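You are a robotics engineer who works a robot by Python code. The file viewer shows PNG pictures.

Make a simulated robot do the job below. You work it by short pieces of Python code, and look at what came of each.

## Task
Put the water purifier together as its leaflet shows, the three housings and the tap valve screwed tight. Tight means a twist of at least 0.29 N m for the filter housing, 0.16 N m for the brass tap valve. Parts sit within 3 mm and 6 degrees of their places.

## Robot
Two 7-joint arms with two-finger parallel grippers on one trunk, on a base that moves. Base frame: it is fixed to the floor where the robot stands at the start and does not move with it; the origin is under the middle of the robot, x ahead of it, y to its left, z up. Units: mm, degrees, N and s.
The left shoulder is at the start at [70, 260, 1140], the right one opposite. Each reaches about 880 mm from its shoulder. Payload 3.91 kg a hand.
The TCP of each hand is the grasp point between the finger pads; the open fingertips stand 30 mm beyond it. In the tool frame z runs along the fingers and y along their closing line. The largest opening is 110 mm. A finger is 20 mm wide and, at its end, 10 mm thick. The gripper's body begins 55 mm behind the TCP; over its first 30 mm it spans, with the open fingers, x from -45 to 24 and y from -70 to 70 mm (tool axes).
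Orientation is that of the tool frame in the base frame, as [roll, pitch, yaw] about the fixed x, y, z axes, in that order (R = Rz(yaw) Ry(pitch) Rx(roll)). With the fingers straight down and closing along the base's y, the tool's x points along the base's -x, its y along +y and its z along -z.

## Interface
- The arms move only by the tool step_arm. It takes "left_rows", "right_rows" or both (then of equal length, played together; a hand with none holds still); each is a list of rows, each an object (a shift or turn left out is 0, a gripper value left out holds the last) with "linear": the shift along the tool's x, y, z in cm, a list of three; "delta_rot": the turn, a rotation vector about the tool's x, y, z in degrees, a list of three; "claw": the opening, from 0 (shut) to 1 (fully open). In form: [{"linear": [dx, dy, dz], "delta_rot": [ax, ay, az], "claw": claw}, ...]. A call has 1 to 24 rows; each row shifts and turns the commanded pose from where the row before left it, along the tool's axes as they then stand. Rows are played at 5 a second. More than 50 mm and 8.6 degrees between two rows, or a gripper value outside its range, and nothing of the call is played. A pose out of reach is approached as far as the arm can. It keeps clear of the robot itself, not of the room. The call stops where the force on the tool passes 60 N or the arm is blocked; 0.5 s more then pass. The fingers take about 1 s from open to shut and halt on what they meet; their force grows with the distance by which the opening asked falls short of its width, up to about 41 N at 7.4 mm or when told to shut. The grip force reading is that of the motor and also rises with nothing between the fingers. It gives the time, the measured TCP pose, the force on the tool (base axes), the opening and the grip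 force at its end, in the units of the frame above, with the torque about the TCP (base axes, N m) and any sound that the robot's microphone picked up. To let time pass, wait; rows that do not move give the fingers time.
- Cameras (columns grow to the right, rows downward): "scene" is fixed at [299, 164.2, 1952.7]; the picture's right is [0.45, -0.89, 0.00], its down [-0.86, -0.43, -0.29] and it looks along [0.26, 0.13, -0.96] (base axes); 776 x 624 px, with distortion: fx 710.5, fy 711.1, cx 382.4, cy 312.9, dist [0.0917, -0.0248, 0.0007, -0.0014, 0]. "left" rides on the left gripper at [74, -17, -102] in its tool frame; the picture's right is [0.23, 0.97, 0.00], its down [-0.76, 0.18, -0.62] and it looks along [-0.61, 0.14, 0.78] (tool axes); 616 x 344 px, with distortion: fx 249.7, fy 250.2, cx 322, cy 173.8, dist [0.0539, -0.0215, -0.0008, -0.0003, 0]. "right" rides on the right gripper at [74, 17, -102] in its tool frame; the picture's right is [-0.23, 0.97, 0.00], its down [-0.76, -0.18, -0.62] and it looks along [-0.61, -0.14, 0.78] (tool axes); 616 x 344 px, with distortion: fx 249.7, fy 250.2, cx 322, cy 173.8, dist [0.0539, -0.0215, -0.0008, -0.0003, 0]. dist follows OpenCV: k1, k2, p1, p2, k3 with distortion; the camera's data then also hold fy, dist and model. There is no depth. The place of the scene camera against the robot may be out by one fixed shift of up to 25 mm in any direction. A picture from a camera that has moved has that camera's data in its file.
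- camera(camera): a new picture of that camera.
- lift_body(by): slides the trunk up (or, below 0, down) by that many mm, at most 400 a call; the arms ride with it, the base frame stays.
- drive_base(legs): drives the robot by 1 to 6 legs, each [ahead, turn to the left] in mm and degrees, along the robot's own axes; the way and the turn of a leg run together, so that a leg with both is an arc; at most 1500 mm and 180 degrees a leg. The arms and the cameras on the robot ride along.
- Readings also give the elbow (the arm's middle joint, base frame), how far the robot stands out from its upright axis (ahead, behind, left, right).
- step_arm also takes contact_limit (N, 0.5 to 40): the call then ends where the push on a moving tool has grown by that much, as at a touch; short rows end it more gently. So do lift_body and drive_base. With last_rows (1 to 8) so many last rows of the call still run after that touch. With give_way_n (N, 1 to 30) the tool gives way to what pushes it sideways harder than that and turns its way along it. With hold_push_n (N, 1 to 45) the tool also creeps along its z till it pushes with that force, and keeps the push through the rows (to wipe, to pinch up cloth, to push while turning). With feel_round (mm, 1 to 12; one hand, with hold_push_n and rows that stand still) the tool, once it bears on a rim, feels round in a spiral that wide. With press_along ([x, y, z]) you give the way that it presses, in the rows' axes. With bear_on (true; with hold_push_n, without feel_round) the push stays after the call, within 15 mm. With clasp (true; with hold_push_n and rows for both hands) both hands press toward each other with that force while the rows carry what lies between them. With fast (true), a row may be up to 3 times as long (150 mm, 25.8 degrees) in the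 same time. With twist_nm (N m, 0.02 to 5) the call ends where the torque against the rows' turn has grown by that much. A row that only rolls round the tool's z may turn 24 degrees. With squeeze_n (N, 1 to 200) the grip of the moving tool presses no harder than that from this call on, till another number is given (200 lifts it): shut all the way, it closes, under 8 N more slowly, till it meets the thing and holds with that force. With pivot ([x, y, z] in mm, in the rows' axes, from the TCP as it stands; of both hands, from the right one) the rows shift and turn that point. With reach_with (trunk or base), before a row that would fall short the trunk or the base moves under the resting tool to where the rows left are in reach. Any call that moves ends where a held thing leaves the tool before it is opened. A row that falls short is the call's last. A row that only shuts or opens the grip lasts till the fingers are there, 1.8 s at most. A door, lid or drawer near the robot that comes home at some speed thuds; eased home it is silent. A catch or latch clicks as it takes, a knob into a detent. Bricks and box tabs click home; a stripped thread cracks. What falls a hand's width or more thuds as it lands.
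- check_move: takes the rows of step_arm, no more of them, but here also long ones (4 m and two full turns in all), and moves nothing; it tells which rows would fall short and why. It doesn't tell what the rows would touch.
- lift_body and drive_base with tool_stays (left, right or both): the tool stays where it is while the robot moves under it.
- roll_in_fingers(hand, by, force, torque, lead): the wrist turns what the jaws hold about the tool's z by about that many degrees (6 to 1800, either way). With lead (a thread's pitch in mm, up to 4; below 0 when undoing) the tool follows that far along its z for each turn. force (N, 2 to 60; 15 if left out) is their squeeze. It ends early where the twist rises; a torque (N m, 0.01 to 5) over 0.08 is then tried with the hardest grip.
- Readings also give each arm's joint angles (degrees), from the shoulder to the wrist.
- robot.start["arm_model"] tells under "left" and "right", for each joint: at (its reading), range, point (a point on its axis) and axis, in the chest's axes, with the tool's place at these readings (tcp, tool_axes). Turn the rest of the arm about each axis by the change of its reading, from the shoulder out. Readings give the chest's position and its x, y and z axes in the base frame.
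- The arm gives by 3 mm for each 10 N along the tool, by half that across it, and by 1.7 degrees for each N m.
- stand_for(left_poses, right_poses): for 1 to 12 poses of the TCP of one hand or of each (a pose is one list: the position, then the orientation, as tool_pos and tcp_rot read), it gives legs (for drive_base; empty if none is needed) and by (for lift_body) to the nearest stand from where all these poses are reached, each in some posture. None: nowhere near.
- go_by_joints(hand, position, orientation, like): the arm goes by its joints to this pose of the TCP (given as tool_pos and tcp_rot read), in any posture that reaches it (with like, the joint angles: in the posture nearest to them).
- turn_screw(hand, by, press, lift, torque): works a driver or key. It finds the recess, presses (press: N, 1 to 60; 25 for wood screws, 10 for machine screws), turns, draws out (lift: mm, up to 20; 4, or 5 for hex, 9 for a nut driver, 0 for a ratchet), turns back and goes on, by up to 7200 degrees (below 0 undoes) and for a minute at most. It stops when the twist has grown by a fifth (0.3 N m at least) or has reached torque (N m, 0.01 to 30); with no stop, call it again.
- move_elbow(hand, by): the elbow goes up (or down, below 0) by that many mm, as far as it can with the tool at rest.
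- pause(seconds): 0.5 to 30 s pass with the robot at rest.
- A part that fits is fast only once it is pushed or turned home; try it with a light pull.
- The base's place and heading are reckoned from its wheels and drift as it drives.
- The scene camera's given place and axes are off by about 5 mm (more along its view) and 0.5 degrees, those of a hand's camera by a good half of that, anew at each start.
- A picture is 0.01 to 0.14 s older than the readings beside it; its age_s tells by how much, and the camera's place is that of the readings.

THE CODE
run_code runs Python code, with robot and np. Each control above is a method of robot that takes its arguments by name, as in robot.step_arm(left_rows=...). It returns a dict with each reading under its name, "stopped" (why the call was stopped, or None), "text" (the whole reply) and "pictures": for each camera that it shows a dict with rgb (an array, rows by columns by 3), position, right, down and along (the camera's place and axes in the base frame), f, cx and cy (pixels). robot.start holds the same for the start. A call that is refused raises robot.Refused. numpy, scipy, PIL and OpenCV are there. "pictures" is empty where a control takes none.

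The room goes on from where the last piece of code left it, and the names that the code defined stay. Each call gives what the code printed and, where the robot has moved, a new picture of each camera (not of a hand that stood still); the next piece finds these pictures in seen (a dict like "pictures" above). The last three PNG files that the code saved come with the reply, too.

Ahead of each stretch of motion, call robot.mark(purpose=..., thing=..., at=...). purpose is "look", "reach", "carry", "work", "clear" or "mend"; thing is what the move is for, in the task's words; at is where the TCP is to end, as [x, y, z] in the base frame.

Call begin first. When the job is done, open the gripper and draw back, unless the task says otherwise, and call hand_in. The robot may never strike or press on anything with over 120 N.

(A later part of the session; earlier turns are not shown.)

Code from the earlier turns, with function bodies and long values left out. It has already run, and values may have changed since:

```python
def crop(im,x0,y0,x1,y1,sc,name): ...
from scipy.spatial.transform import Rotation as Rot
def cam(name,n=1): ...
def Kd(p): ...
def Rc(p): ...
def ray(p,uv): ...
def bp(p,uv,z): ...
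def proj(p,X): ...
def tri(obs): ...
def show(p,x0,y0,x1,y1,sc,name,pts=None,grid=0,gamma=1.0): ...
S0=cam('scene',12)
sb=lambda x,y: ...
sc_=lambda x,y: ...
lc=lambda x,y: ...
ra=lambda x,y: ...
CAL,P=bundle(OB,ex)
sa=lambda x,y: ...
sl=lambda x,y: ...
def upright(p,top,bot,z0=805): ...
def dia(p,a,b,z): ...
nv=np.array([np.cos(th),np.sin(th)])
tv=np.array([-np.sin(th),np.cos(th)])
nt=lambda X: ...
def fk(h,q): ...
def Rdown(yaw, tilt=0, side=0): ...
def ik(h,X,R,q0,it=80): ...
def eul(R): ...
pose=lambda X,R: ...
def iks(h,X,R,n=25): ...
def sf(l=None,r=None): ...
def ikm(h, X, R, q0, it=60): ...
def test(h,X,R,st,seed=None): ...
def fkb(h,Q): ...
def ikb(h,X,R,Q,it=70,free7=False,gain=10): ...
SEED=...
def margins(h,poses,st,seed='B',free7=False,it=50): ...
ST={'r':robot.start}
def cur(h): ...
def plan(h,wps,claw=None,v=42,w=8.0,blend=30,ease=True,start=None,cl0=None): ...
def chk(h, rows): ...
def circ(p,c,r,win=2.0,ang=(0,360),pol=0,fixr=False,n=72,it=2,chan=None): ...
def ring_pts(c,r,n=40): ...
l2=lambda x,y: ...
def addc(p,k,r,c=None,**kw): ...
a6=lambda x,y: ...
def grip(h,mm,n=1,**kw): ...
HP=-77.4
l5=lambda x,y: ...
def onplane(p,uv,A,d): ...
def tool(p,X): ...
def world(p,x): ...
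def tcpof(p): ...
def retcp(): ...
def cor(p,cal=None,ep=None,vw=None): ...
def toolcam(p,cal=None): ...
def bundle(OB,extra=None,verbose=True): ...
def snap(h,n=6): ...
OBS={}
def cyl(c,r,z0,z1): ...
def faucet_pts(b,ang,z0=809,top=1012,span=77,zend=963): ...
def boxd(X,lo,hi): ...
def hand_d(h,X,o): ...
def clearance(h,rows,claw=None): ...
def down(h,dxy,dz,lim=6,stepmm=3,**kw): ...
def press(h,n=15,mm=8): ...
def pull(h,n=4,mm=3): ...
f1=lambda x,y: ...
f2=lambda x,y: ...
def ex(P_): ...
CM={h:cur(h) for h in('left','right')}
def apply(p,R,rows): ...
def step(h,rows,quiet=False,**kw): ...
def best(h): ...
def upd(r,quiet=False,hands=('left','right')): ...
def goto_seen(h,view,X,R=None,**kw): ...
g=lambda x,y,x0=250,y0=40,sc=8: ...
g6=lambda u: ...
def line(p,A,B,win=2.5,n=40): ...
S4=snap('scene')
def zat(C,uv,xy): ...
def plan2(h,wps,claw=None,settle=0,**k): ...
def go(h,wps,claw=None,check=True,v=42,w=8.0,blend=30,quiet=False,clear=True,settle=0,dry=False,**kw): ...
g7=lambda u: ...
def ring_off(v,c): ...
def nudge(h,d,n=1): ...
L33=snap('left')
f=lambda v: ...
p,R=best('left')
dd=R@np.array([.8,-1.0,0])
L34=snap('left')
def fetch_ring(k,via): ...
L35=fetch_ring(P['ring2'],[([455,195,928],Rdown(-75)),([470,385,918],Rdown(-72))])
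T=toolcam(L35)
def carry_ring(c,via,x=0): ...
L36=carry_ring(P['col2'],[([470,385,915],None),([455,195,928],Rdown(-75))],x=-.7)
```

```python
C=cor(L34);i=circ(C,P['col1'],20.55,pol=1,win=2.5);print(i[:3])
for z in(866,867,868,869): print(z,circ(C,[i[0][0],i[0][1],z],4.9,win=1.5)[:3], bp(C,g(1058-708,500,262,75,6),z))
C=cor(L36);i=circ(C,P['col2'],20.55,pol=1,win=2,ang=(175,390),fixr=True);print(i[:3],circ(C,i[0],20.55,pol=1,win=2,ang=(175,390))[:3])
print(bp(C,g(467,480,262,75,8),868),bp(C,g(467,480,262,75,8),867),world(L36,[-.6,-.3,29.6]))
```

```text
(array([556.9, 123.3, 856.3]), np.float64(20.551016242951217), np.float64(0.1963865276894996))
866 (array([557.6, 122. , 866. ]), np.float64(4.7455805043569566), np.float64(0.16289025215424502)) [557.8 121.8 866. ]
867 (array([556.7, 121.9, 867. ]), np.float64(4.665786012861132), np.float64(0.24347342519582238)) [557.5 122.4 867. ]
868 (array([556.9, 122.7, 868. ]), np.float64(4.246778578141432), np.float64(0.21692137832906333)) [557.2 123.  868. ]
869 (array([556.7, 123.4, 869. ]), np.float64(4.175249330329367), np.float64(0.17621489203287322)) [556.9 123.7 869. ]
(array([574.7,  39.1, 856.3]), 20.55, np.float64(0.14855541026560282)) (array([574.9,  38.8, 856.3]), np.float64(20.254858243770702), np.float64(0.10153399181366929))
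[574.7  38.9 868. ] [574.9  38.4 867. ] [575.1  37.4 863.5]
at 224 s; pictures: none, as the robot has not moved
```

```python
robot.mark(purpose='work',thing='seal ring',at=[574.9,39.5,869])
r=down('left',np.array([-.45,1.5]),29,lim=2.5,stepmm=2.5)
L37=snap('left');print(L37['tcp'])
show(f(L37),0,0,118,105,6,'a.png',grid=10)
```

```text
t 226.9 stopped: stopped in row 12 (left hand): the force on the tool changed by as much as was asked; the commanded pose now lies on the row's line, as far along as the tool got
  left [575.8, 39.3, 869.6] [-179.8, 0.0, 103.0] F [0.5, 0.4, -0.4] M [-0.06, -0.01, -0.04] open 57.2 gf 11.8 q [78, 24, -109, 82, -66, -7, 89]
[575.6  38.9 870.3]
at 227 s; pictures: scene, left, a.png
```

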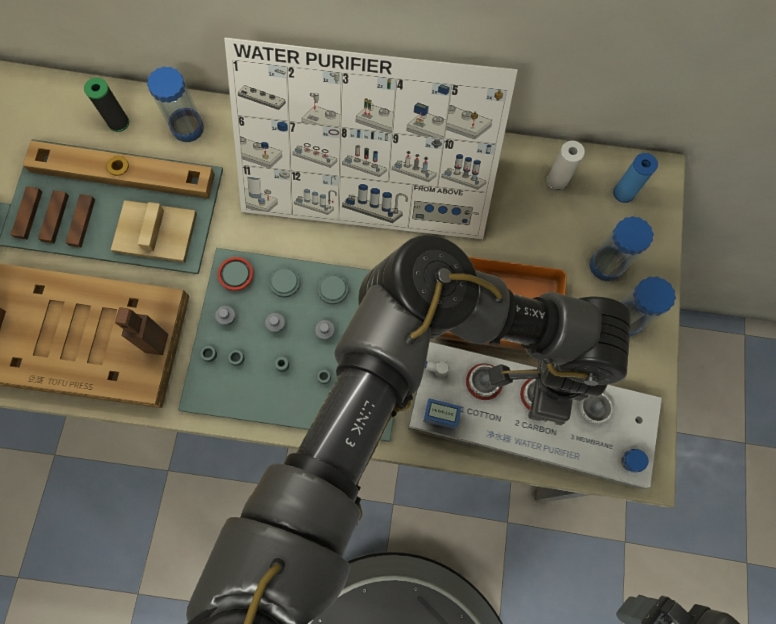

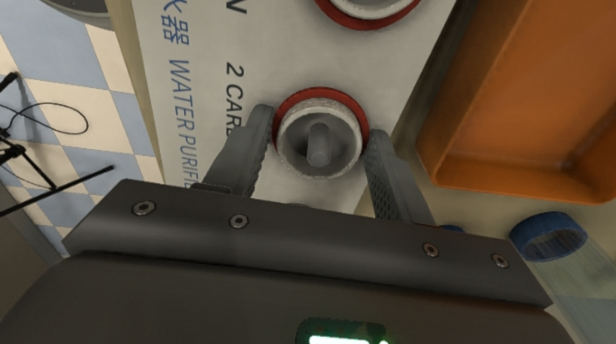

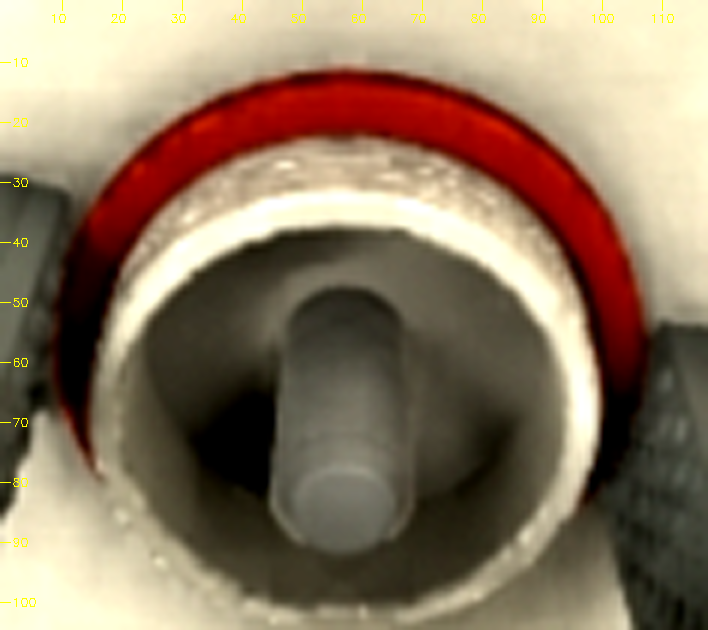

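```python
S=cor(S0);k=circ(cor(S4),[547,567,820],29.2,chan=[1,-1,0],pol=-1,win=4)[0];print(k)
L38=fetch_ring(k,[([455,195,928],Rdown(-75)),([470,385,918],Rdown(-72))])
T=toolcam(L38);o=circ(T,[0,0,26],29,chan=[1,-1,0],pol=-1,ang=[(-50,50),(130,230)],win=3);print(o[:3])
c3=np.array([592.6,-45.5,856.3])
L39=carry_ring(c3,[([470,385,915],None),([455,195,928],Rdown(-75))],x=o[0][0])
def ring_off(v,c):
    C=cor(v);T=toolcam(v)
    o=circ(T,[0,0,26],29,chan=[1,-1,0],pol=-1,ang=[(-50,50),(130,230)],win=3);zt=26+.6*(29-o[1])/.23
    o=circ(T,[o[0][0],o[0][1],zt],29,chan=[1,-1,0],pol=-1,ang=[(-50,50),(130,230)],win=2)
    i=circ(C,c,20.5,pol=1,win=2.5,ang=(175,390),fixr=True);rb=world(v,o[0]+[0,0,4])
    print('ring',o[0],round(o[1],2),'collar',i[0],round(i[2],2),len(i[3]),'off',i[0]-rb);return i[0]-rb,i[3]
d,E=ring_off(L39,c3)
show(f(L39),0,0,118,105,6,'a.png',grid=10,pts=E-[262,75])
```

```text
[547.9 567.  820. ]
clearance {'mon': 23, 'elbow': 30, 'faucet': 14}
t 231.3 stopped: no
  left [548.9, 564.9, 870.0] [179.8, -0.2, 107.8] F [0.2, 0.4, 0.2] M [0.07, 0.0, -0.02] open 73.6 gf 0.1 q [74, 76, -115, 68, -51, 10, 32]
   landed off [ 1.  -2.1  2. ] [ 0.3 -0.1 -0.2]
(array([547.1, 567.2, 820. ]), 29, np.float64(0.08918099347713593)) (array([547.2, 567. , 819.6]), np.float64(20.78471149971232), np.float64(0.08495798421738243)) [549.5 564.3 869.9] ring lower by 0.8455836621646069
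clearance {}
t 232.4 stopped: no
  left [547.0, 569.6, 844.2] [179.8, -0.2, 107.9] F [0.0, -0.6, -0.6] M [0.01, -0.02, -0.03] open 73.6 gf 0.0 q [70, 74, -115, 65, -47, 12, 32]
   landed off [1.1 0.4 0. ] [ 0.3 -0.1 -0.1]
t 234.0 stopped: no
  left [546.8, 569.5, 844.6] [179.8, -0.2, 107.9] F [1.4, -0.1, 0.7] M [0.0, -0.02, -0.01] open 57.4 gf 11.7 q [70, 74, -115, 65, -47, 12, 32]
(array([-2. , -0.2, 26. ]), np.float64(29.28764955680017), np.float64(0.0829287344880747))
clearance {'faucet': 14, 'mon': 22, 'elbow': 36}
[592.7 -44.5 893.4]
ring [-1.5 -0.3 25.6] 29.07 collar [593.4 -46.3 856.3] 0.14 42 off [ 0.6 -0.2 -7.5]
at 239 s; pictures: scene, left, a.png
```

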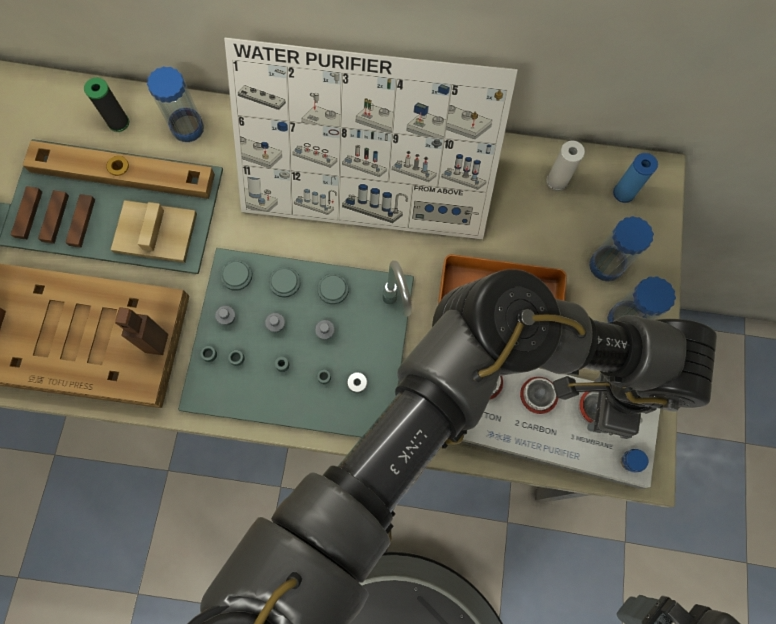

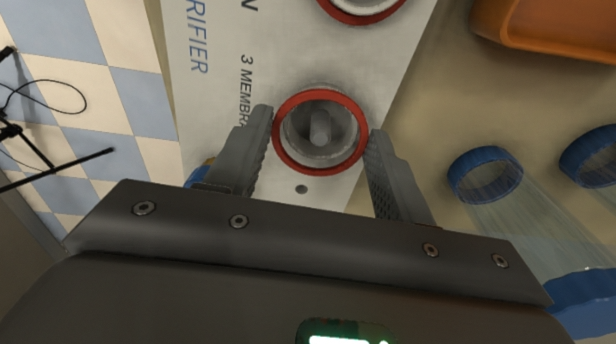

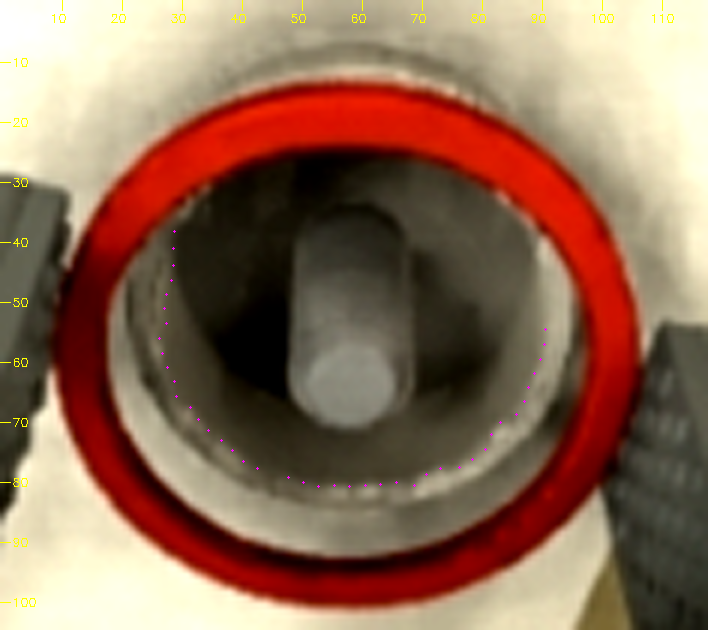

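```python
robot.mark(purpose='work',thing='seal ring',at=[593,-44.7,869])
r=down('left',d[:2]*.7,29,lim=2.5,stepmm=2.5)
L40=snap('left');print(L40['tcp'])
show(f(L40),0,0,118,105,6,'a.png',grid=10)
```

```text
t 242.2 stopped: stopped in row 13 (left hand): the force on the tool changed by as much as was asked; the commanded pose now lies on the row's line, as far along as the tool got
  left [594.5, -43.4, 870.7] [-180.0, 0.2, 102.8] F [0.1, -0.8, 0.3] M [0.01, -0.02, 0.03] open 57.4 gf 11.7 q [80, 10, -112, 65, -64, 1, 88]
[594.1 -43.1 870.9]
at 242 s; pictures: scene, left, a.png
```

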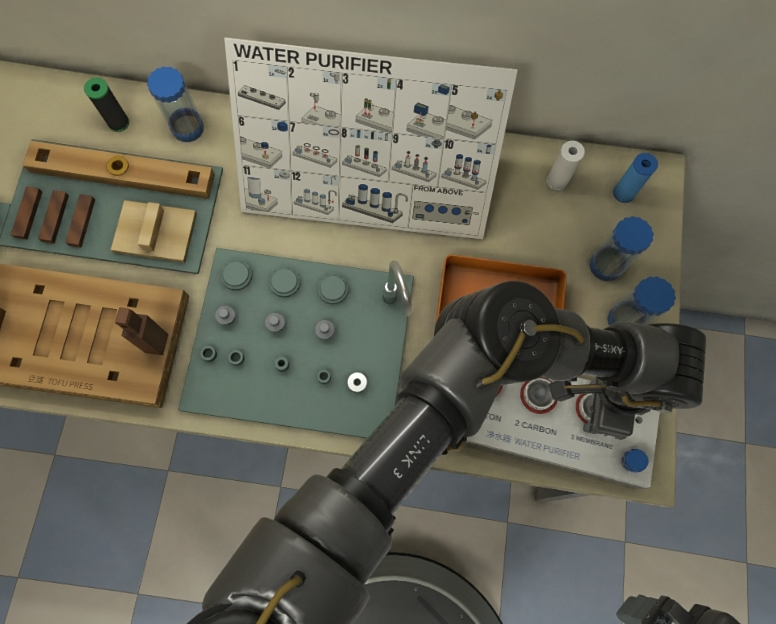

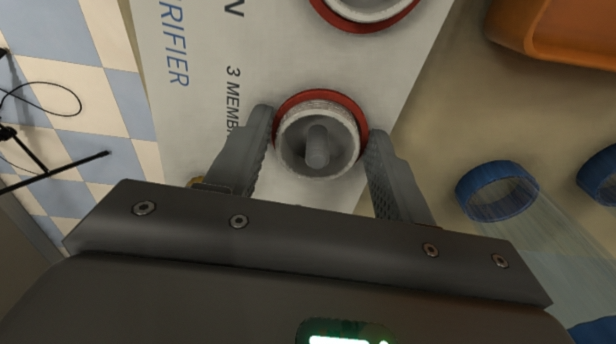

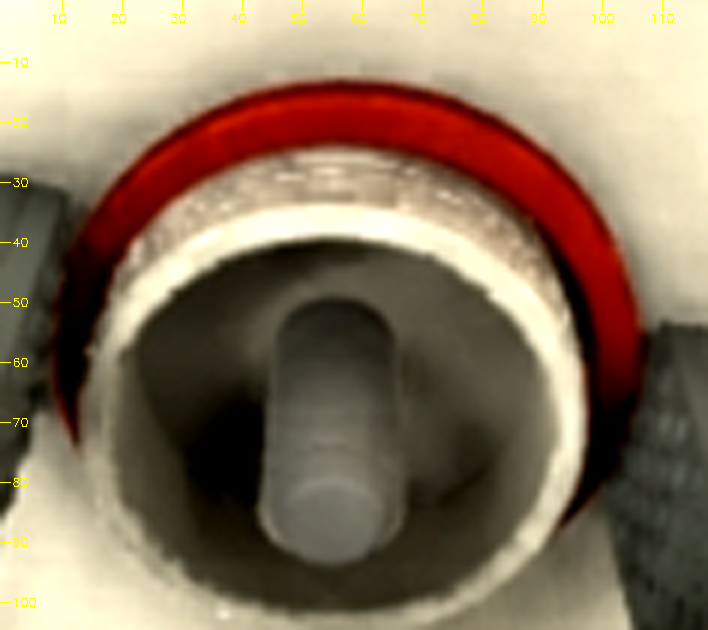

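```python
xs=[0,100,200,300,400,500,600,660];ys=[-100,0,100,200,300,400,500,600,700,800,860]
for dz in (-480,-340):
  G=np.array([[x,y,dz] for x in xs for y in ys],float);bestm=np.full(len(G),-99.)
  for sd in (SEED['B'],SEED['D'],[70,95,-110,90,-50,0,0],[90,120,-110,70,-50,0,0]):
    Q,e,m=ikb('left',G,Rdown(-77),np.tile(sd,(len(G),1)),free7=True,it=60);bestm=np.maximum(bestm,np.where((e<2)&(Q[:,2]<0),m.min(1),-99))
  print('dz',dz,ys)
  for x,row in zip(xs,bestm.reshape(len(xs),-1)): print('%4d'%x,' '.join('%4d'%v for v in row))
print(ST['r']['robot x, y, heading'],ST['r']['trunk travel left (down, up)'])
```

```text
dz -480 [-100, 0, 100, 200, 300, 400, 500, 600, 700, 800, 860]
   0    2    2    6    3    3    9   20   33   30   27   24
 100  -11    0    8    3    2    8   19   33   46   44   38
 200   -3    5   13    7    7   13   23   38   52   47   25
 300    2   14   20   19   18   23   33   37   36   33  -99
 400    5   19   24   25   27   28   30   32   33  -99  -99
 500    0   17   26   27   27   27   27   28    3  -99  -99
 600  -99    2   22   26   27   27   26  -99  -99  -99  -99
 660  -99  -99  -13    9   14    0  -99  -99  -99  -99  -99
dz -340 [-100, 0, 100, 200, 300, 400, 500, 600, 700, 800, 860]
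   0  -25  -25  -25  -19  -21  -12    2   18   23   31   29
 100  -20  -17  -14  -22  -22  -19    0   18   30   37   43
 200   -8    0   -7  -14  -19  -11    5   23   31   26   15
 300    0   12    6   -1   -2    4    9   12   12   14    5
 400    5   18   23   17   17   17   15   14   15    9  -99
 500    4   19   24   23   21   20   19   18   18  -99  -99
 600   -9   12   23   23   22   21   20   10  -99  -99  -99
 660  -99   -6   17   20   20   19    2  -99  -99  -99  -99
[-2.8, 1.8, -17.7] [-829.0, 111.0]
at 242 s; pictures: none, as the robot has not moved
```

```python
def fromnt(n,t): return n*nv+t*tv
def allposes(st,tw=15,tb=25,tk=20):
    x,y,hd,z=st;sh=np.array([x,y])+Rot.from_euler('z',hd,degrees=True).as_matrix()[:2,:2]@[70,260]
    az=lambda k:np.degrees(np.arctan2(*(P[k][:2]-sh)[::-1]))
    c=[P['col1'],P['col2'],P['col3']]
    L_=[('white',[*P['white'][:2],905],Rdown(az('white'),tw)),('white^',[*P['white'][:2],1000],Rdown(az('white'),tw)),('w>',[*c[0][:2],990],Rdown(-77,tw)),
    ('black',[*P['black'][:2],905],Rdown(az('black'),tk)),('black^',[*P['black'][:2],1000],Rdown(az('black'),tk)),('k>',[*c[1][:2],990],Rdown(-30,tk)),
    ('blue',[*P['blue'][:2],905],Rdown(az('blue'),tb)),('blue^',[*P['blue'][:2],1080],Rdown(az('blue'),tb)),('b>',[*c[2][:2],990],Rdown(-30,tb)),
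    ('cap3',[525,388,857],Rdown(-72)),('cap3^',[525,388,980],Rdown(-72)),('cap1^',[475,545,980],Rdown(-72)),('ovf',[650,290,1080],Rdown(-72)),('c1',[*c[0][:2],1010],Rdown(-77)),
    ('hC',[*P['hC'][:2],945],Rdown(0)),('hC^',[*P['hC'][:2],1100],Rdown(0)),('hA',[*P['hA'][:2],945],Rdown(-77)),('h1^',[*c[0][:2],1105],Rdown(-77)),('h3^',[*c[2][:2],1105],Rdown(-77)),
    ('wash',[472,303,840],Rdown(-72)),('wash^',[472,280,920],Rdown(-72)),('hf',[608,-113,870],Rdown(-77))]
    return L_
for n0,t0,hd in [(220,50,-19),(240,50,-19),(200,50,-19),(220,70,-22),(200,70,-26),(220,30,-12),(240,30,-10)]:
    st=(*fromnt(n0,t0),hd,1425);L_=allposes(st)
    m=np.max([margins('left',[(a,b) for _,a,b in L_],st,seed=sd,free7=True)[0] for sd in(SEED['B'],[70,95,-110,90,-50,0,0])],0)
    print((n0,t0,hd),' '.join('%s:%d'%(l[0],x) for l,x in zip(L_,m)))
```

```text
(220, 50, -19) white:19 white^:29 w>:17 black:17 black^:26 k>:17 blue:-99 blue^:30 b>:15 cap3:28 cap3^:6 cap1^:14 ovf:13 c1:20 hC:22 hC^:12 hA:11 h1^:9 h3^:16 wash:28 wash^:12 hf:1
(240, 50, -19) white:28 white^:30 w>:15 black:29 black^:25 k>:15 blue:-99 blue^:31 b>:11 cap3:26 cap3^:3 cap1^:12 ovf:9 c1:18 hC:34 hC^:10 hA:16 h1^:8 h3^:14 wash:27 wash^:11 hf:1
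(200, 50, -19) white:-10 white^:28 w>:18 black:-99 black^:28 k>:18 blue:-99 blue^:27 b>:17 cap3:30 cap3^:9 cap1^:16 ovf:16 c1:22 hC:9 hC^:14 hA:-3 h1^:11 h3^:18 wash:29 wash^:14 hf:2
(220, 70, -22) white:20 white^:29 w>:17 black:28 black^:24 k>:17 blue:-99 blue^:30 b>:15 cap3:28 cap3^:5 cap1^:12 ovf:12 c1:21 hC:31 hC^:10 hA:9 h1^:10 h3^:18 wash:28 wash^:12 hf:1
(200, 70, -26) white:22 white^:30 w>:16 black:-99 black^:22 k>:18 blue:-99 blue^:30 b>:18 cap3:28 cap3^:6 cap1^:14 ovf:12 c1:19 hC:23 hC^:11 hA:19 h1^:8 h3^:23 wash:27 wash^:12 hf:9
(220, 30, -12) white:-24 white^:27 w>:19 black:-99 black^:35 k>:17 blue:-99 blue^:19 b>:12 cap3:31 cap3^:9 cap1^:16 ovf:17 c1:21 hC:4 hC^:15 hA:-11 h1^:12 h3^:11 wash:29 wash^:14 hf:-5
(240, 30, -10) white:-7 white^:28 w>:19 black:15 black^:36 k>:14 blue:-99 blue^:17 b>:8 cap3:30 cap3^:7 cap1^:14 ovf:15 c1:21 hC:15 hC^:14 hA:-8 h1^:12 h3^:7 wash:29 wash^:14 hf:-9
at 242 s; pictures: none, as the robot has not moved
```

```python
for n0,t0,hd,z,tb in [(235,60,-24,1425,30),(235,60,-24,1400,25),(235,60,-24,1400,30),(245,60,-24,1410,25),(230,60,-27,1410,25),(240,55,-27,1410,25)]:
    st=(*fromnt(n0,t0),hd,z);L_=allposes(st,tb=tb)
    m=np.max([margins('left',[(a,b) for _,a,b in L_],st,seed=sd,free7=True)[0] for sd in(SEED['B'],[70,95,-110,90,-50,0,0])],0)
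    print((n0,t0,hd,z,tb),' '.join('%s:%d'%(l[0],x) for l,x in zip(L_,m)))
print(fromnt(232,60))
```

```text
(235, 60, -24, 1425, 30) white:35 white^:30 w>:13 black:26 black^:19 k>:15 blue:22 blue^:32 b>:12 cap3:26 cap3^:3 cap1^:12 ovf:7 c1:16 hC:34 hC^:8 hA:22 h1^:5 h3^:18 wash:26 wash^:10 hf:7
(235, 60, -24, 1400, 25) white:32 white^:30 w>:9 black:24 black^:17 k>:15 blue:22 blue^:31 b>:13 cap3:21 cap3^:-1 cap1^:8 ovf:4 c1:13 hC:34 hC^:2 hA:23 h1^:3 h3^:19 wash:21 wash^:5 hf:8
(235, 60, -24, 1400, 30) white:32 white^:30 w>:9 black:24 black^:17 k>:15 blue:31 blue^:32 b>:10 cap3:21 cap3^:-1 cap1^:8 ovf:4 c1:13 hC:34 hC^:2 hA:23 h1^:3 h3^:19 wash:21 wash^:5 hf:8
(245, 60, -24, 1410, 25) white:33 white^:30 w>:10 black:24 black^:15 k>:14 blue:24 blue^:31 b>:12 cap3:22 cap3^:0 cap1^:9 ovf:3 c1:14 hC:34 hC^:5 hA:23 h1^:3 h3^:18 wash:22 wash^:6 hf:7
(230, 60, -27, 1410, 25) white:34 white^:31 w>:9 black:23 black^:15 k>:15 blue:27 blue^:31 b>:15 cap3:22 cap3^:0 cap1^:10 ovf:4 c1:12 hC:31 hC^:7 hA:24 h1^:1 h3^:22 wash:22 wash^:6 hf:12
(240, 55, -27, 1410, 25) white:33 white^:31 w>:8 black:23 black^:18 k>:14 blue:32 blue^:31 b>:14 cap3:22 cap3^:0 cap1^:10 ovf:1 c1:11 hC:30 hC^:9 hA:24 h1^:0 h3^:21 wash:21 wash^:5 hf:12
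[201.4 129.8]
at 242 s; pictures: none, as the robot has not moved
```

```python
robot.mark(purpose='clear',thing='seal ring',at=[594,-43,1010])
grip('left',72,quiet=True)
p,R=best('left')
go('left',[(p+[0,0,140],None)])
L41=snap('left')
robot.mark(purpose='reach',thing='cotton cartridge',at=[945,150,905])
upd(robot.lift_body(by=100))
assert cur('left')[0][2]>1100
r=upd(robot.drive_base(legs=[[0,49.2],[230,0],[0,-56.5]]));print(r['robot x, y, heading'],r['chest position'],r['stands out'])
for h in CM: CM[h]=cur(h)
```

```text
clearance {'knob': 39}
t 244.3 stopped: no
  left [593.3, -44.0, 1010.5] [-180.0, 0.2, 102.8] F [0.9, -0.2, 0.6] M [-0.01, -0.02, 0.01] open 72.2 gf 0.2 q [97, 13, -114, 81, -69, 10, 99]
   landed off [ 0.7 -0.6 -0.2] [-0.1 -0.1  0.1]
t 246.0 stopped: no
  left [595.2, -44.4, 1109.7] [-179.9, 0.1, 102.8] F [0.3, 0.3, 0.3] M [0.04, -0.01, -0.01] open 72.2 gf 0.1 q [97, 13, -113, 80, -69, 10, 98]
  right [304.9, -90.8, 1441.7] [179.9, -0.2, 162.3] F [0.0, -0.7, 0.0] M [0.01, 0.03, 0.04] open 110.1 gf 0.1 q [133, 2, -76, 112, -84, 45, -152]
t 252.7 stopped: no
  left [784.0, 15.2, 1110.4] [-180.0, 0.1, 96.5] F [-0.8, -0.1, -0.7] M [0.01, 0.01, 0.02] open 72.2 gf 0.0 q [97, 13, -113, 80, -70, 10, 98]
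  right [491.3, 3.4, 1441.6] [179.9, -0.2, 155.9] F [0.1, -0.2, 0.9] M [-0.02, -0.04, -0.02] open 110.1 gf 0.1 q [133, 2, -76, 112, -84, 45, -152]
[195.4, 124.7, -23.6] [198.8, 126.5, 1416.9] [641.0, 284.0, 396.0, 323.0]
at 253 s; pictures: scene, right, left
```

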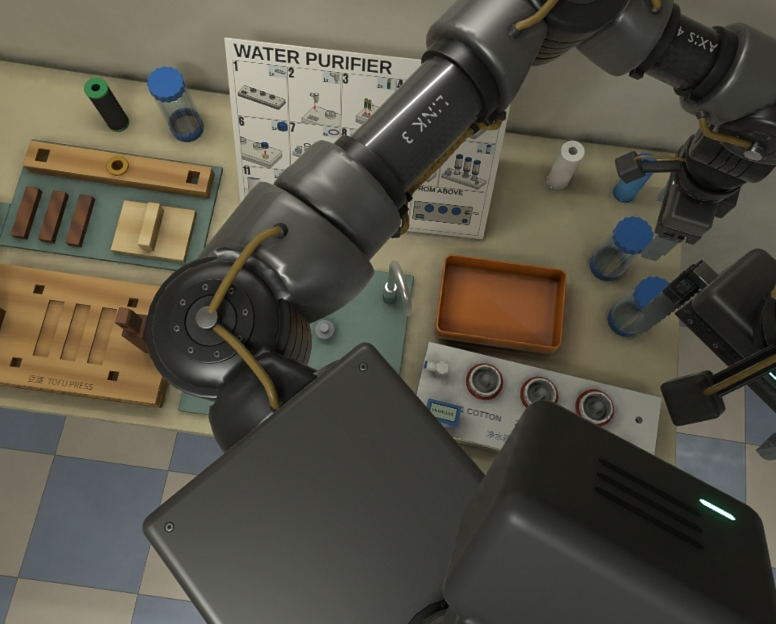

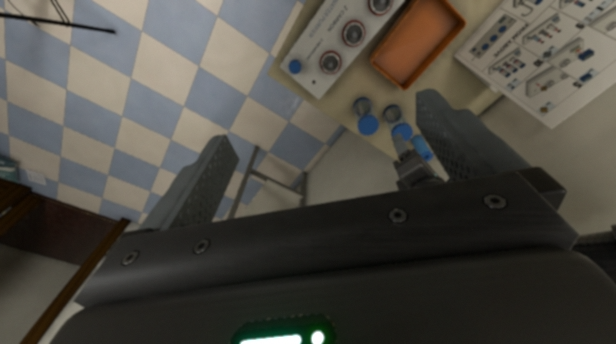

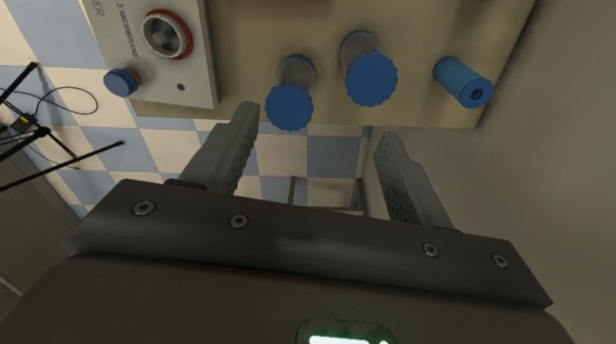

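```python
NOW=2
L42=snap('left');C=cor(L42);S=cor(S0)
for k,uv,z in[('white',sa(258,126),911),('blue',sa(696,201),911),('hA',sa(624,626),937),('hB',sa(752,991),937),('black',sl(205,260),911),('hC',sl(762,215),937)]: P[k]=bp(S,uv,z)
C40=cor(L41);print('before drive',circ(C40,P['hole_f'],5.4,pol=1,win=4)[:2],circ(C40,P['col3'],20.5,pol=1,win=3)[:2])
E=[]
for k,r_,kw in[('hole_f',5.4,dict(pol=1,win=5)),('col3',20.5,dict(pol=1,win=4)),('hA',29.5,dict(win=5,chan=[-1,0,1],pol=-1,ang=(190,380))),('hB',29.5,dict(win=5,chan=[-1,0,1],pol=-1,ang=(130,400))),('blue',6.9,dict(win=5,pol=1))]:
    c=P[k]
    if k=='hole_f': c=bp(C,[180.5,87],839)
    if k=='blue': c=bp(C,[476.5,93.5],911)
    o=circ(C,c,r_,it=3,**kw);E.append(o[3]);print(k,P[k],o[0],o[0]-P[k],round(o[1],2),round(o[2],2))
show(L42,130,0,510,140,4,'a.png',pts=np.concatenate(E))
```

```text
before drive (array([ 607.1, -113.7,  839.3]), np.float64(5.247921040085778)) (array([592.9, -46.4, 856.3]), np.float64(20.634278748784787))
hole_f [ 608.9 -113.5  839.3] [ 607.5 -113.6  839. ] [-1.5 -0.1 -0.3] 5.23 0.1
col3 [593.4 -46.1 856.3] [592.8 -46.4 856.3] [-0.6 -0.3  0. ] 20.73 0.11
hA [840.1  14.8 937. ] [841.4  15.  937. ] [1.3 0.2 0. ] 27.95 0.28
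hB [762.4 -46.7 937. ] [764.7 -45.8 937. ] [2.3 0.9 0. ] 28.11 0.31
blue [977.2  36.7 911. ] [977.   36.7 911. ] [-0.1 -0.   0. ] 6.88 0.11
at 253 s; pictures: a.png
```

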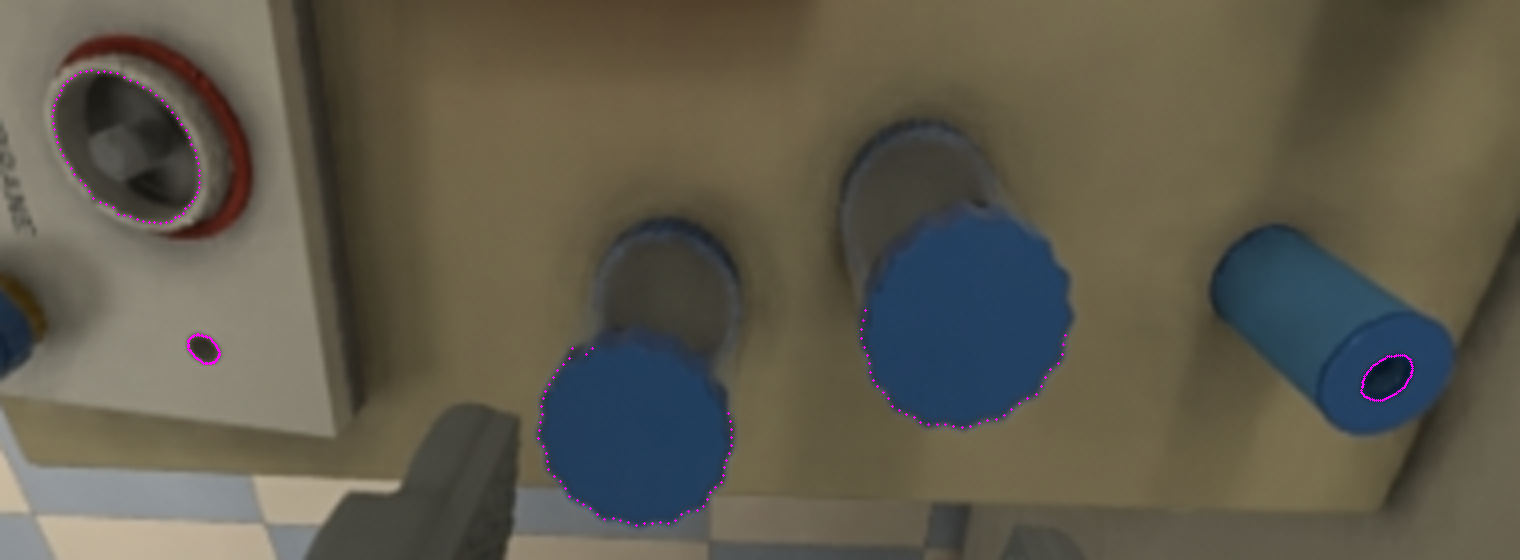

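```python
for k in('hA','hB'): P[k][:2]+=[1.5,.5]
for k in('white','blue','black','hA','hB','hC'): OBS[k]=cyl(P[k],19 if k[0]!='h' else 30,807,P[k][2])
w0=fromnt(1030,-400);w1=fromnt(1030,900)
OBS['wall']=np.array([[*(w0+(w1-w0)*i),z] for i in np.linspace(0,1,60) for z in np.arange(810,1400,25)])
def cgrasp(c,R): return np.array([c[0],c[1],c[2]-18])-15*R[:,2]
Rw=Rdown(-22,15);gw=cgrasp(P['white'],Rw);print(gw)
OBS.pop('white')
go('left',[(gw+[0,0,100],Rw),(gw+[0,0,45],None)],claw=60,blend=40)
L43=snap('left');C=cor(L43)
o=circ(C,P['white'],6.9,pol=1,win=4,it=3);o2=circ(C,o[0],18.9,win=2,ang=(250,420));print(o[:3],o2[:3],L43['tcp'])
show(L43,230,20,420,200,6,'a.png',pts=np.r_[o[3],o2[3]])
```

```text
[944.7 150.5 907.5]
clearance {'wall': 15, 'leaflet': 19}
t 255.9 stopped: no
  left [945.5, 147.2, 952.8] [180.0, 15.0, 157.8] F [0.4, 0.3, 0.3] M [0.03, -0.02, 0.0] open 61.0 gf 0.1 q [75, 25, -109, 51, -49, -4, 122]
   landed off [ 0.8 -3.3  0.3] [ 0.   0.  -0.2]
(array([947.7, 149.4, 911. ]), np.float64(6.779605177915594), np.float64(0.1742596226384343)) (array([948.2, 149.4, 911. ]), np.float64(17.342704142885644), np.float64(0.08268626932303391)) [944.8 147.5 952.1]
at 256 s; pictures: scene, left, a.png
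```

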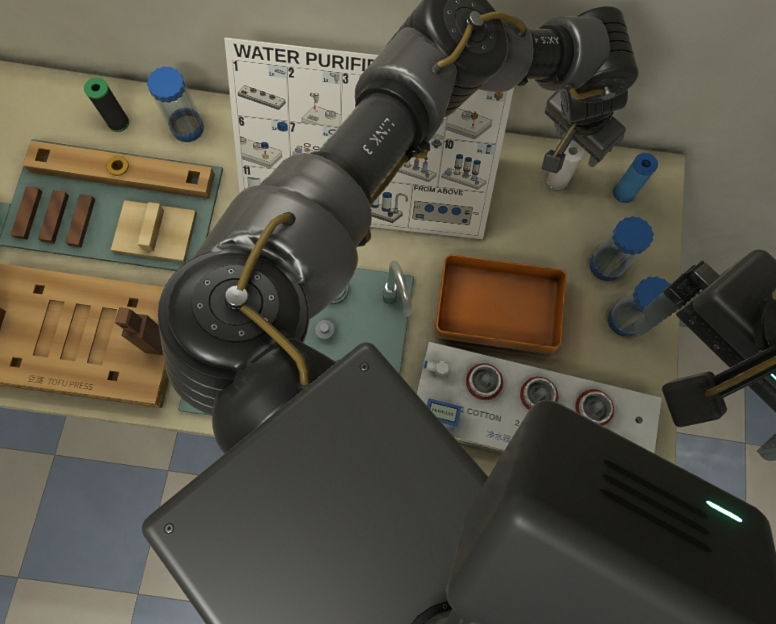

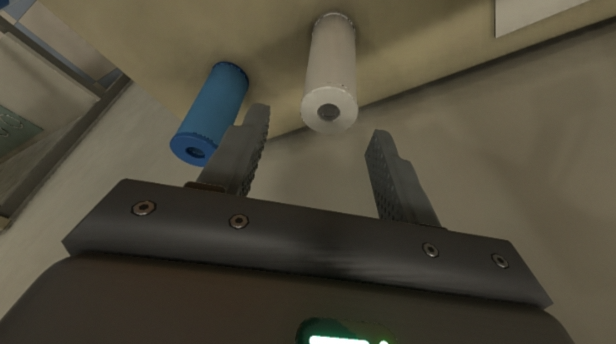

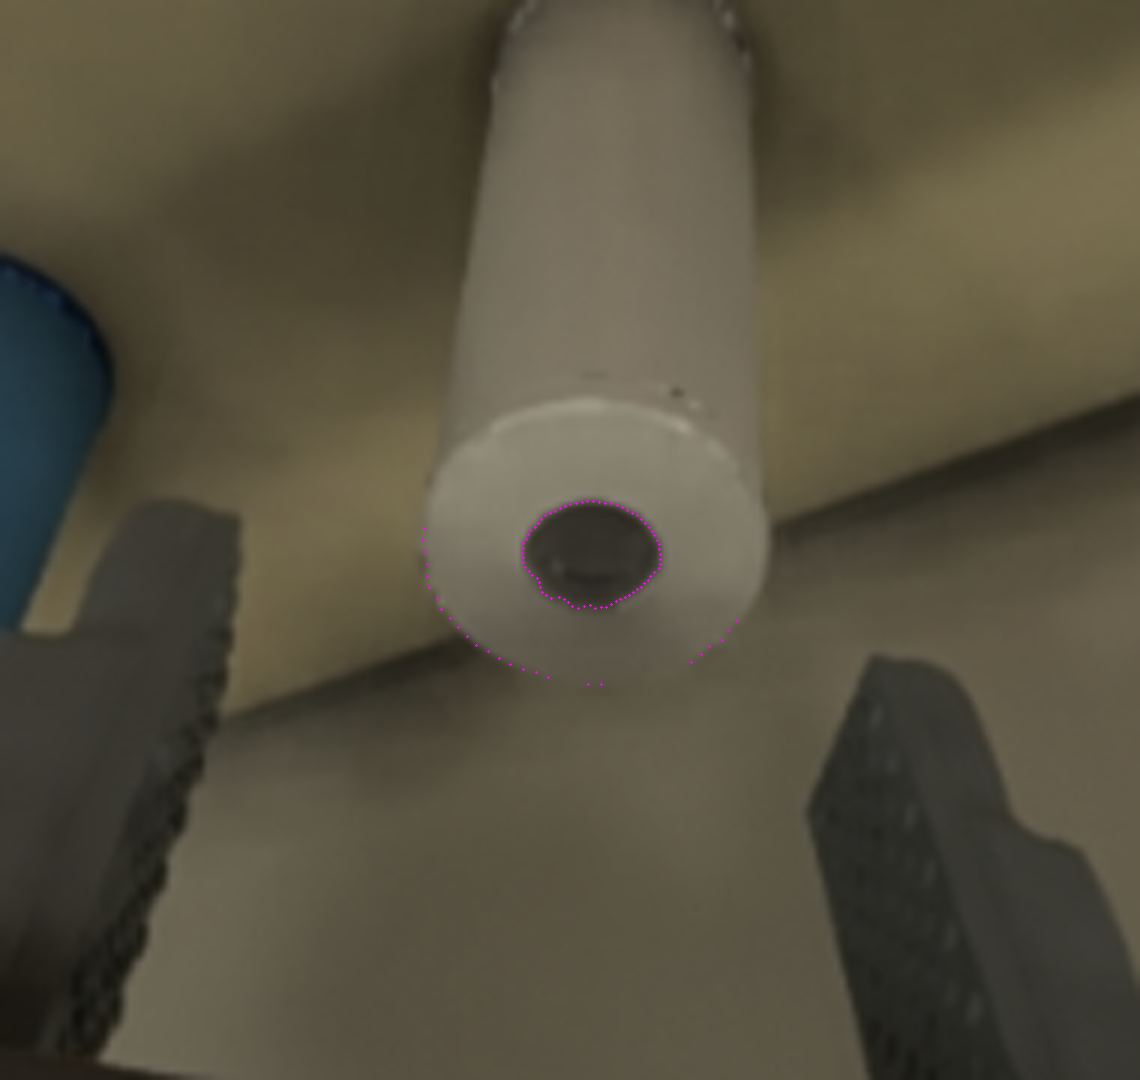

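```python
b=circ(C,[947.8,149.4,807],17.5,win=2.5,ang=(100,215),fixr=True);print(b[:3])
gw=cgrasp([947.8,149.4,911],Rw)
goto_seen('left',L43,gw,Rw,v=25)
grip('left',0,squeeze_n=30)
L44=snap('left');C=cor(L44)
o=circ(C,[947.8,149.4,911],6.8,pol=1,win=3,it=3);b=circ(C,[947.8,149.4,807],17.5,win=2.5,ang=(100,215),fixr=True);print(o[:3],b[:3],L44['tcp'])
show(L44,260,20,390,200,6,'a.png',pts=np.r_[o[3],b[3]])
```

```text
(array([950.8, 148.9, 807. ]), 17.5, np.float64(0.10388600660527914))
clearance {'leaflet': 16, 'wall': 13}
t 257.0 stopped: no
  left [943.1, 153.1, 907.1] [-180.0, 14.8, 157.9] F [0.7, 0.6, 0.0] M [-0.02, -0.02, 0.03] open 61.0 gf 0.0 q [71, 21, -112, 43, -44, 0, 120]
   landed off [-1.3  0.5 -0.9] [ 0.1  0.2 -0.1]
t 258.2 stopped: no
  left [943.2, 154.0, 907.1] [-180.0, 14.8, 157.9] F [-0.2, 0.0, -0.1] M [0.05, 0.01, 0.02] open 36.9 gf 27.1 q [71, 22, -112, 43, -44, 0, 120]
(array([945.4, 151. , 911. ]), np.float64(6.953867670356013), np.float64(0.20250605444042202)) (array([950.4, 150.6, 807. ]), 17.5, np.float64(0.2451267484739823)) [942.4 153.4 907.1]
at 258 s; pictures: scene, left, a.png
```

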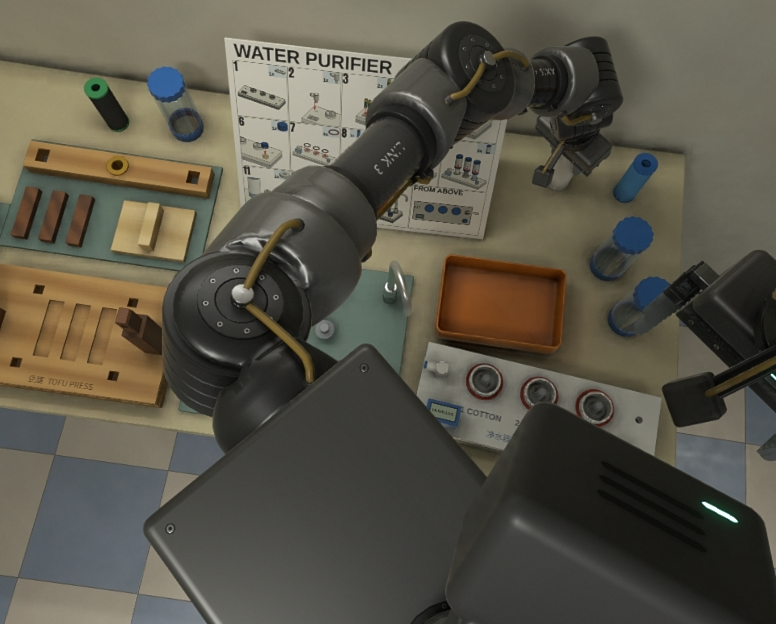

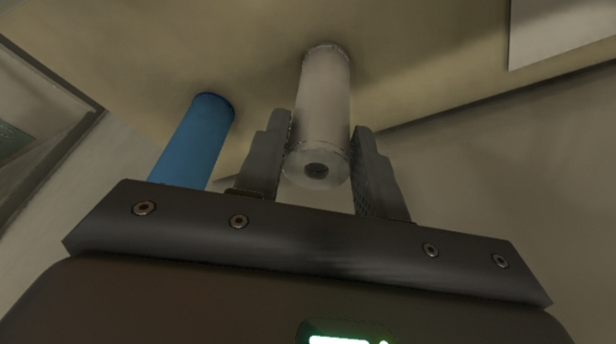

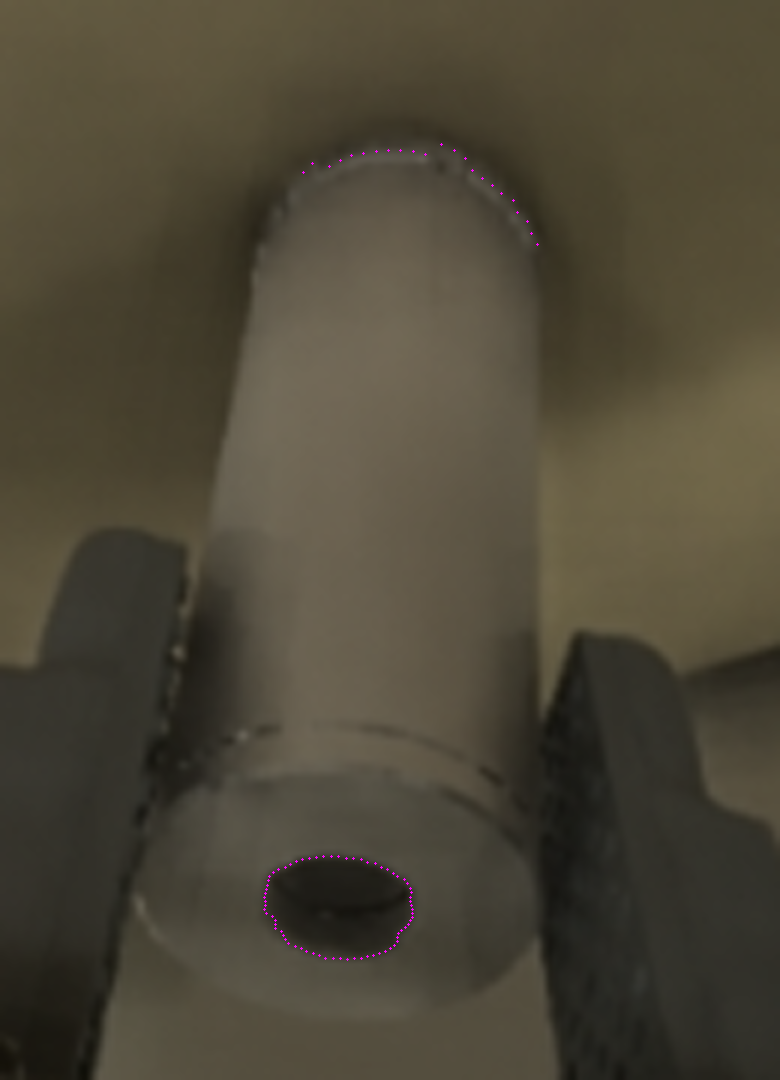

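```python
ax_w=tool(L44,[947.5,150.5,807]);print(ax_w)
def carry_cart(c,R,foot,via,lift=85,**kw):
    p,_=best('left');X=np.array([c[0],c[1],880.])-R@foot
    robot.mark(purpose='carry',thing=kw.pop('thing'),at=(X-[0,0,40]).tolist())
    return go('left',[(p+[0,0,lift],None)]+via+[(X+[0,0,22],R),(X,None)],blend=35,**kw)
carry_cart(P['col1'],Rdown(-55,15),ax_w,[],thing='cotton cartridge',lift=95)
L45=snap('left');print(L45['tcp'])
show(L45,260,0,390,200,6,'a.png',grid=10,gamma=.8)
```

```text
[20.  -0.8 98.2]
clearance {'leaflet': 17, 'wall': 13}
t 261.9 stopped: no
  left [555.7, 126.9, 978.7] [179.8, 14.8, 125.2] F [0.0, 0.2, -0.5] M [-0.01, 0.04, 0.0] open 36.9 gf 27.6 q [73, 20, -118, 132, -70, -49, 167]
   landed off [ 1.6 -0.2 -1.3] [ 0.3 -0.   0.3]
[555.5 127.2 977.8]
at 262 s; pictures: scene, left, a.png
```

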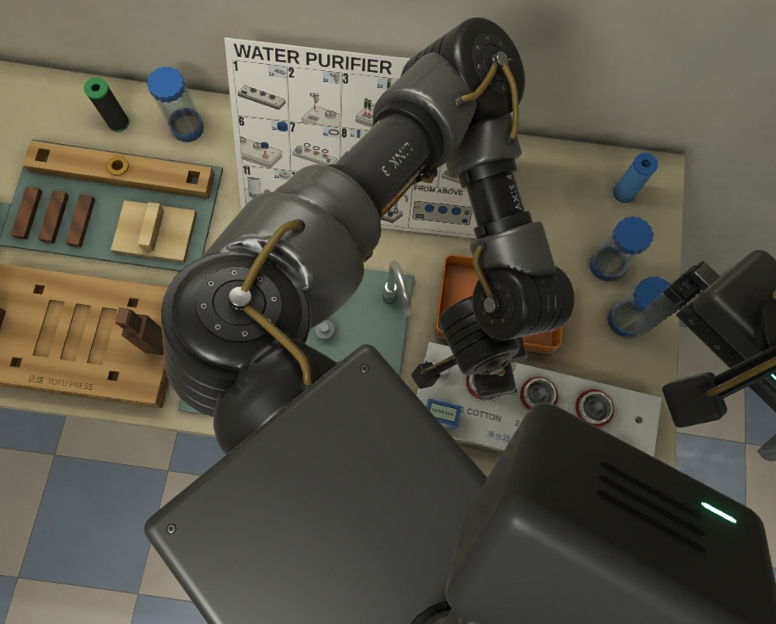

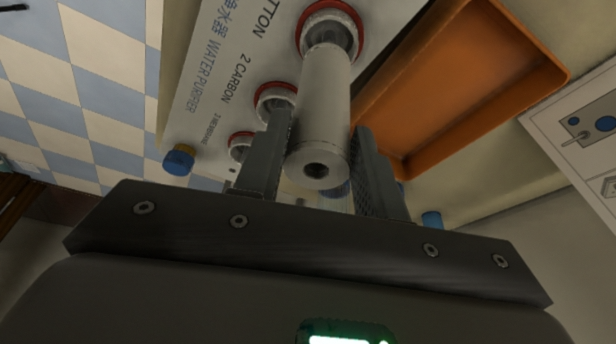

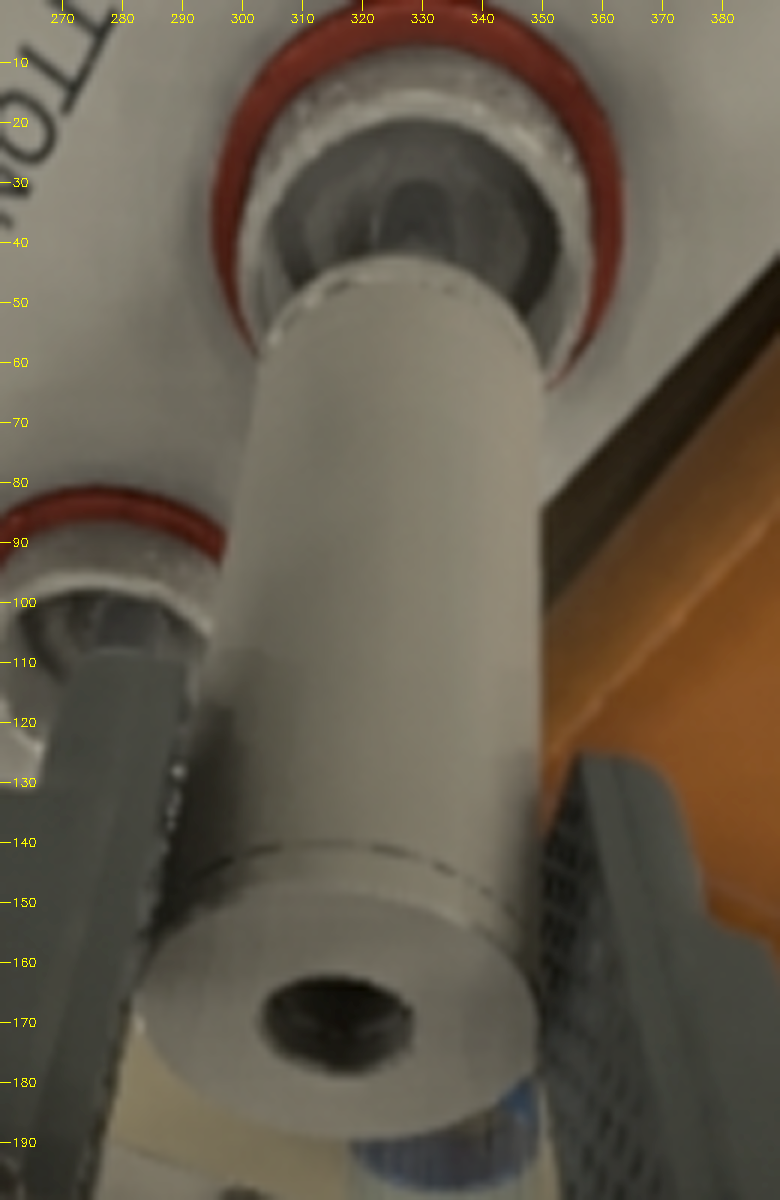

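```python
def cart_meas(v,c,foot,yaw,top_z,r=18.5,show_=True):
    C=cor(v);fp=world(v,foot);a0=yaw+180
    i=circ(C,[c[0],c[1],856.3],20.55,pol=1,win=3,ang=(a0-95,a0+95),it=3)
    ro=circ(C,[i[0][0],i[0][1],843.2],29,chan=[1,-1,0],pol=-1,win=2,ang=[(a0-110,a0-75),(a0+75,a0+110)],fixr=True)
    b=circ(C,fp,r,win=3,ang=(a0-65,a0+65),fixr=True,it=3);b2=circ(C,fp,r,win=3,ang=(a0-75,a0+75),it=3)
    t=circ(C,[fp[0],fp[1],fp[2]+top_z],6.8,pol=1,win=3.5,it=3);t2=circ(C,t[0],17.5,win=2,ang=(a0+100,a0+260))
    print('collar',i[0],round(i[1],2),round(i[2],2),'ring',ro[0]);print('foot',b[0],round(b[2],2),b2[0],round(b2[1],2),'top',t[0],round(t[1],2),t2[0],round(t2[1],2),'pred',fp)
    if show_: show(v,260,0,390,215,5,'a.png',pts=np.r_[i[3],b[3],t[3],t2[3]],gamma=.8)
    return i[0],b[0],t[0]
cc,ft,tp=cart_meas(L45,P['col1'],ax_w,-55,102.5)
```

```text
collar [558.4 123.8 856.3] 20.89 0.11 ring [558.8 123.6 843.2]
foot [560.4 120.9 877.7] 0.05 [560.4 120.8 877.7] 18.5 top [557.8 122.2 980.2] 6.93 [558.4 122.1 980.2] 17.18 pred [558.5 122.2 877.7]
at 262 s; pictures: a.png
```

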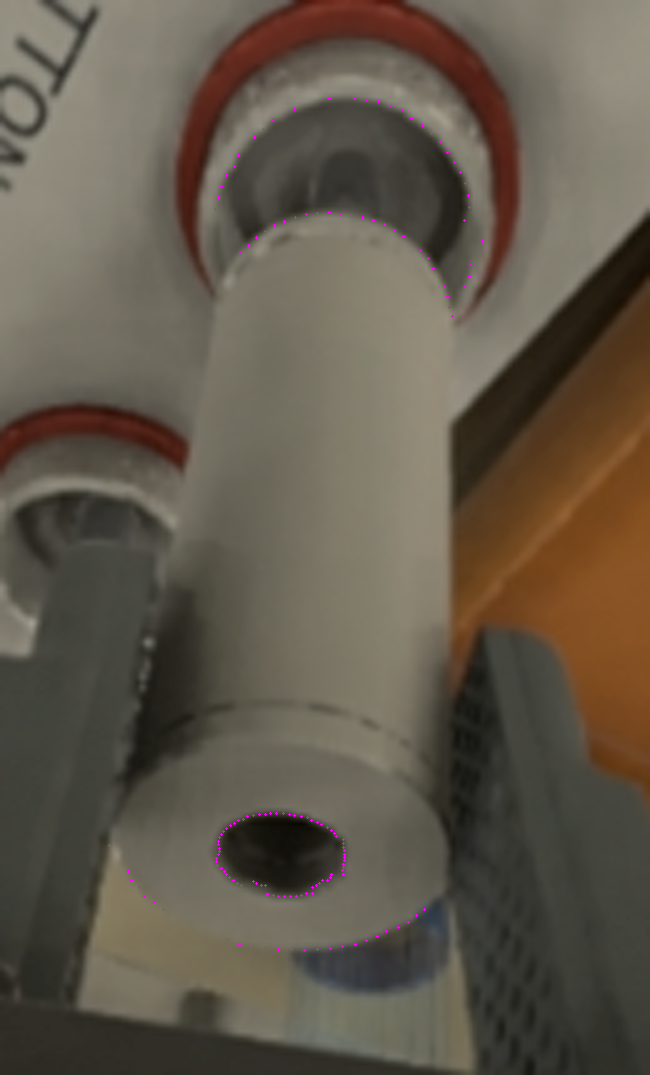

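```python
robot.mark(purpose='work',thing='cotton cartridge',at=[554,129,939])
r=down('left',np.array([-1.5,2.2]),45,lim=5)
L46=snap('left');print(L46['tcp'])
```

```text
t 263.3 stopped: stopped in row 4 (left hand): the force on the tool changed by as much as was asked; the commanded pose now lies on the row's line, as far along as the tool got
  left [552.9, 129.5, 976.1] [-179.9, 14.9, 125.3] F [-0.2, 0.3, 0.8] M [-0.04, 0.02, 0.02] open 36.9 gf 26.8 q [72, 20, -119, 132, -70, -50, 166]
[553.  128.9 975.7]
at 263 s; pictures: scene
```

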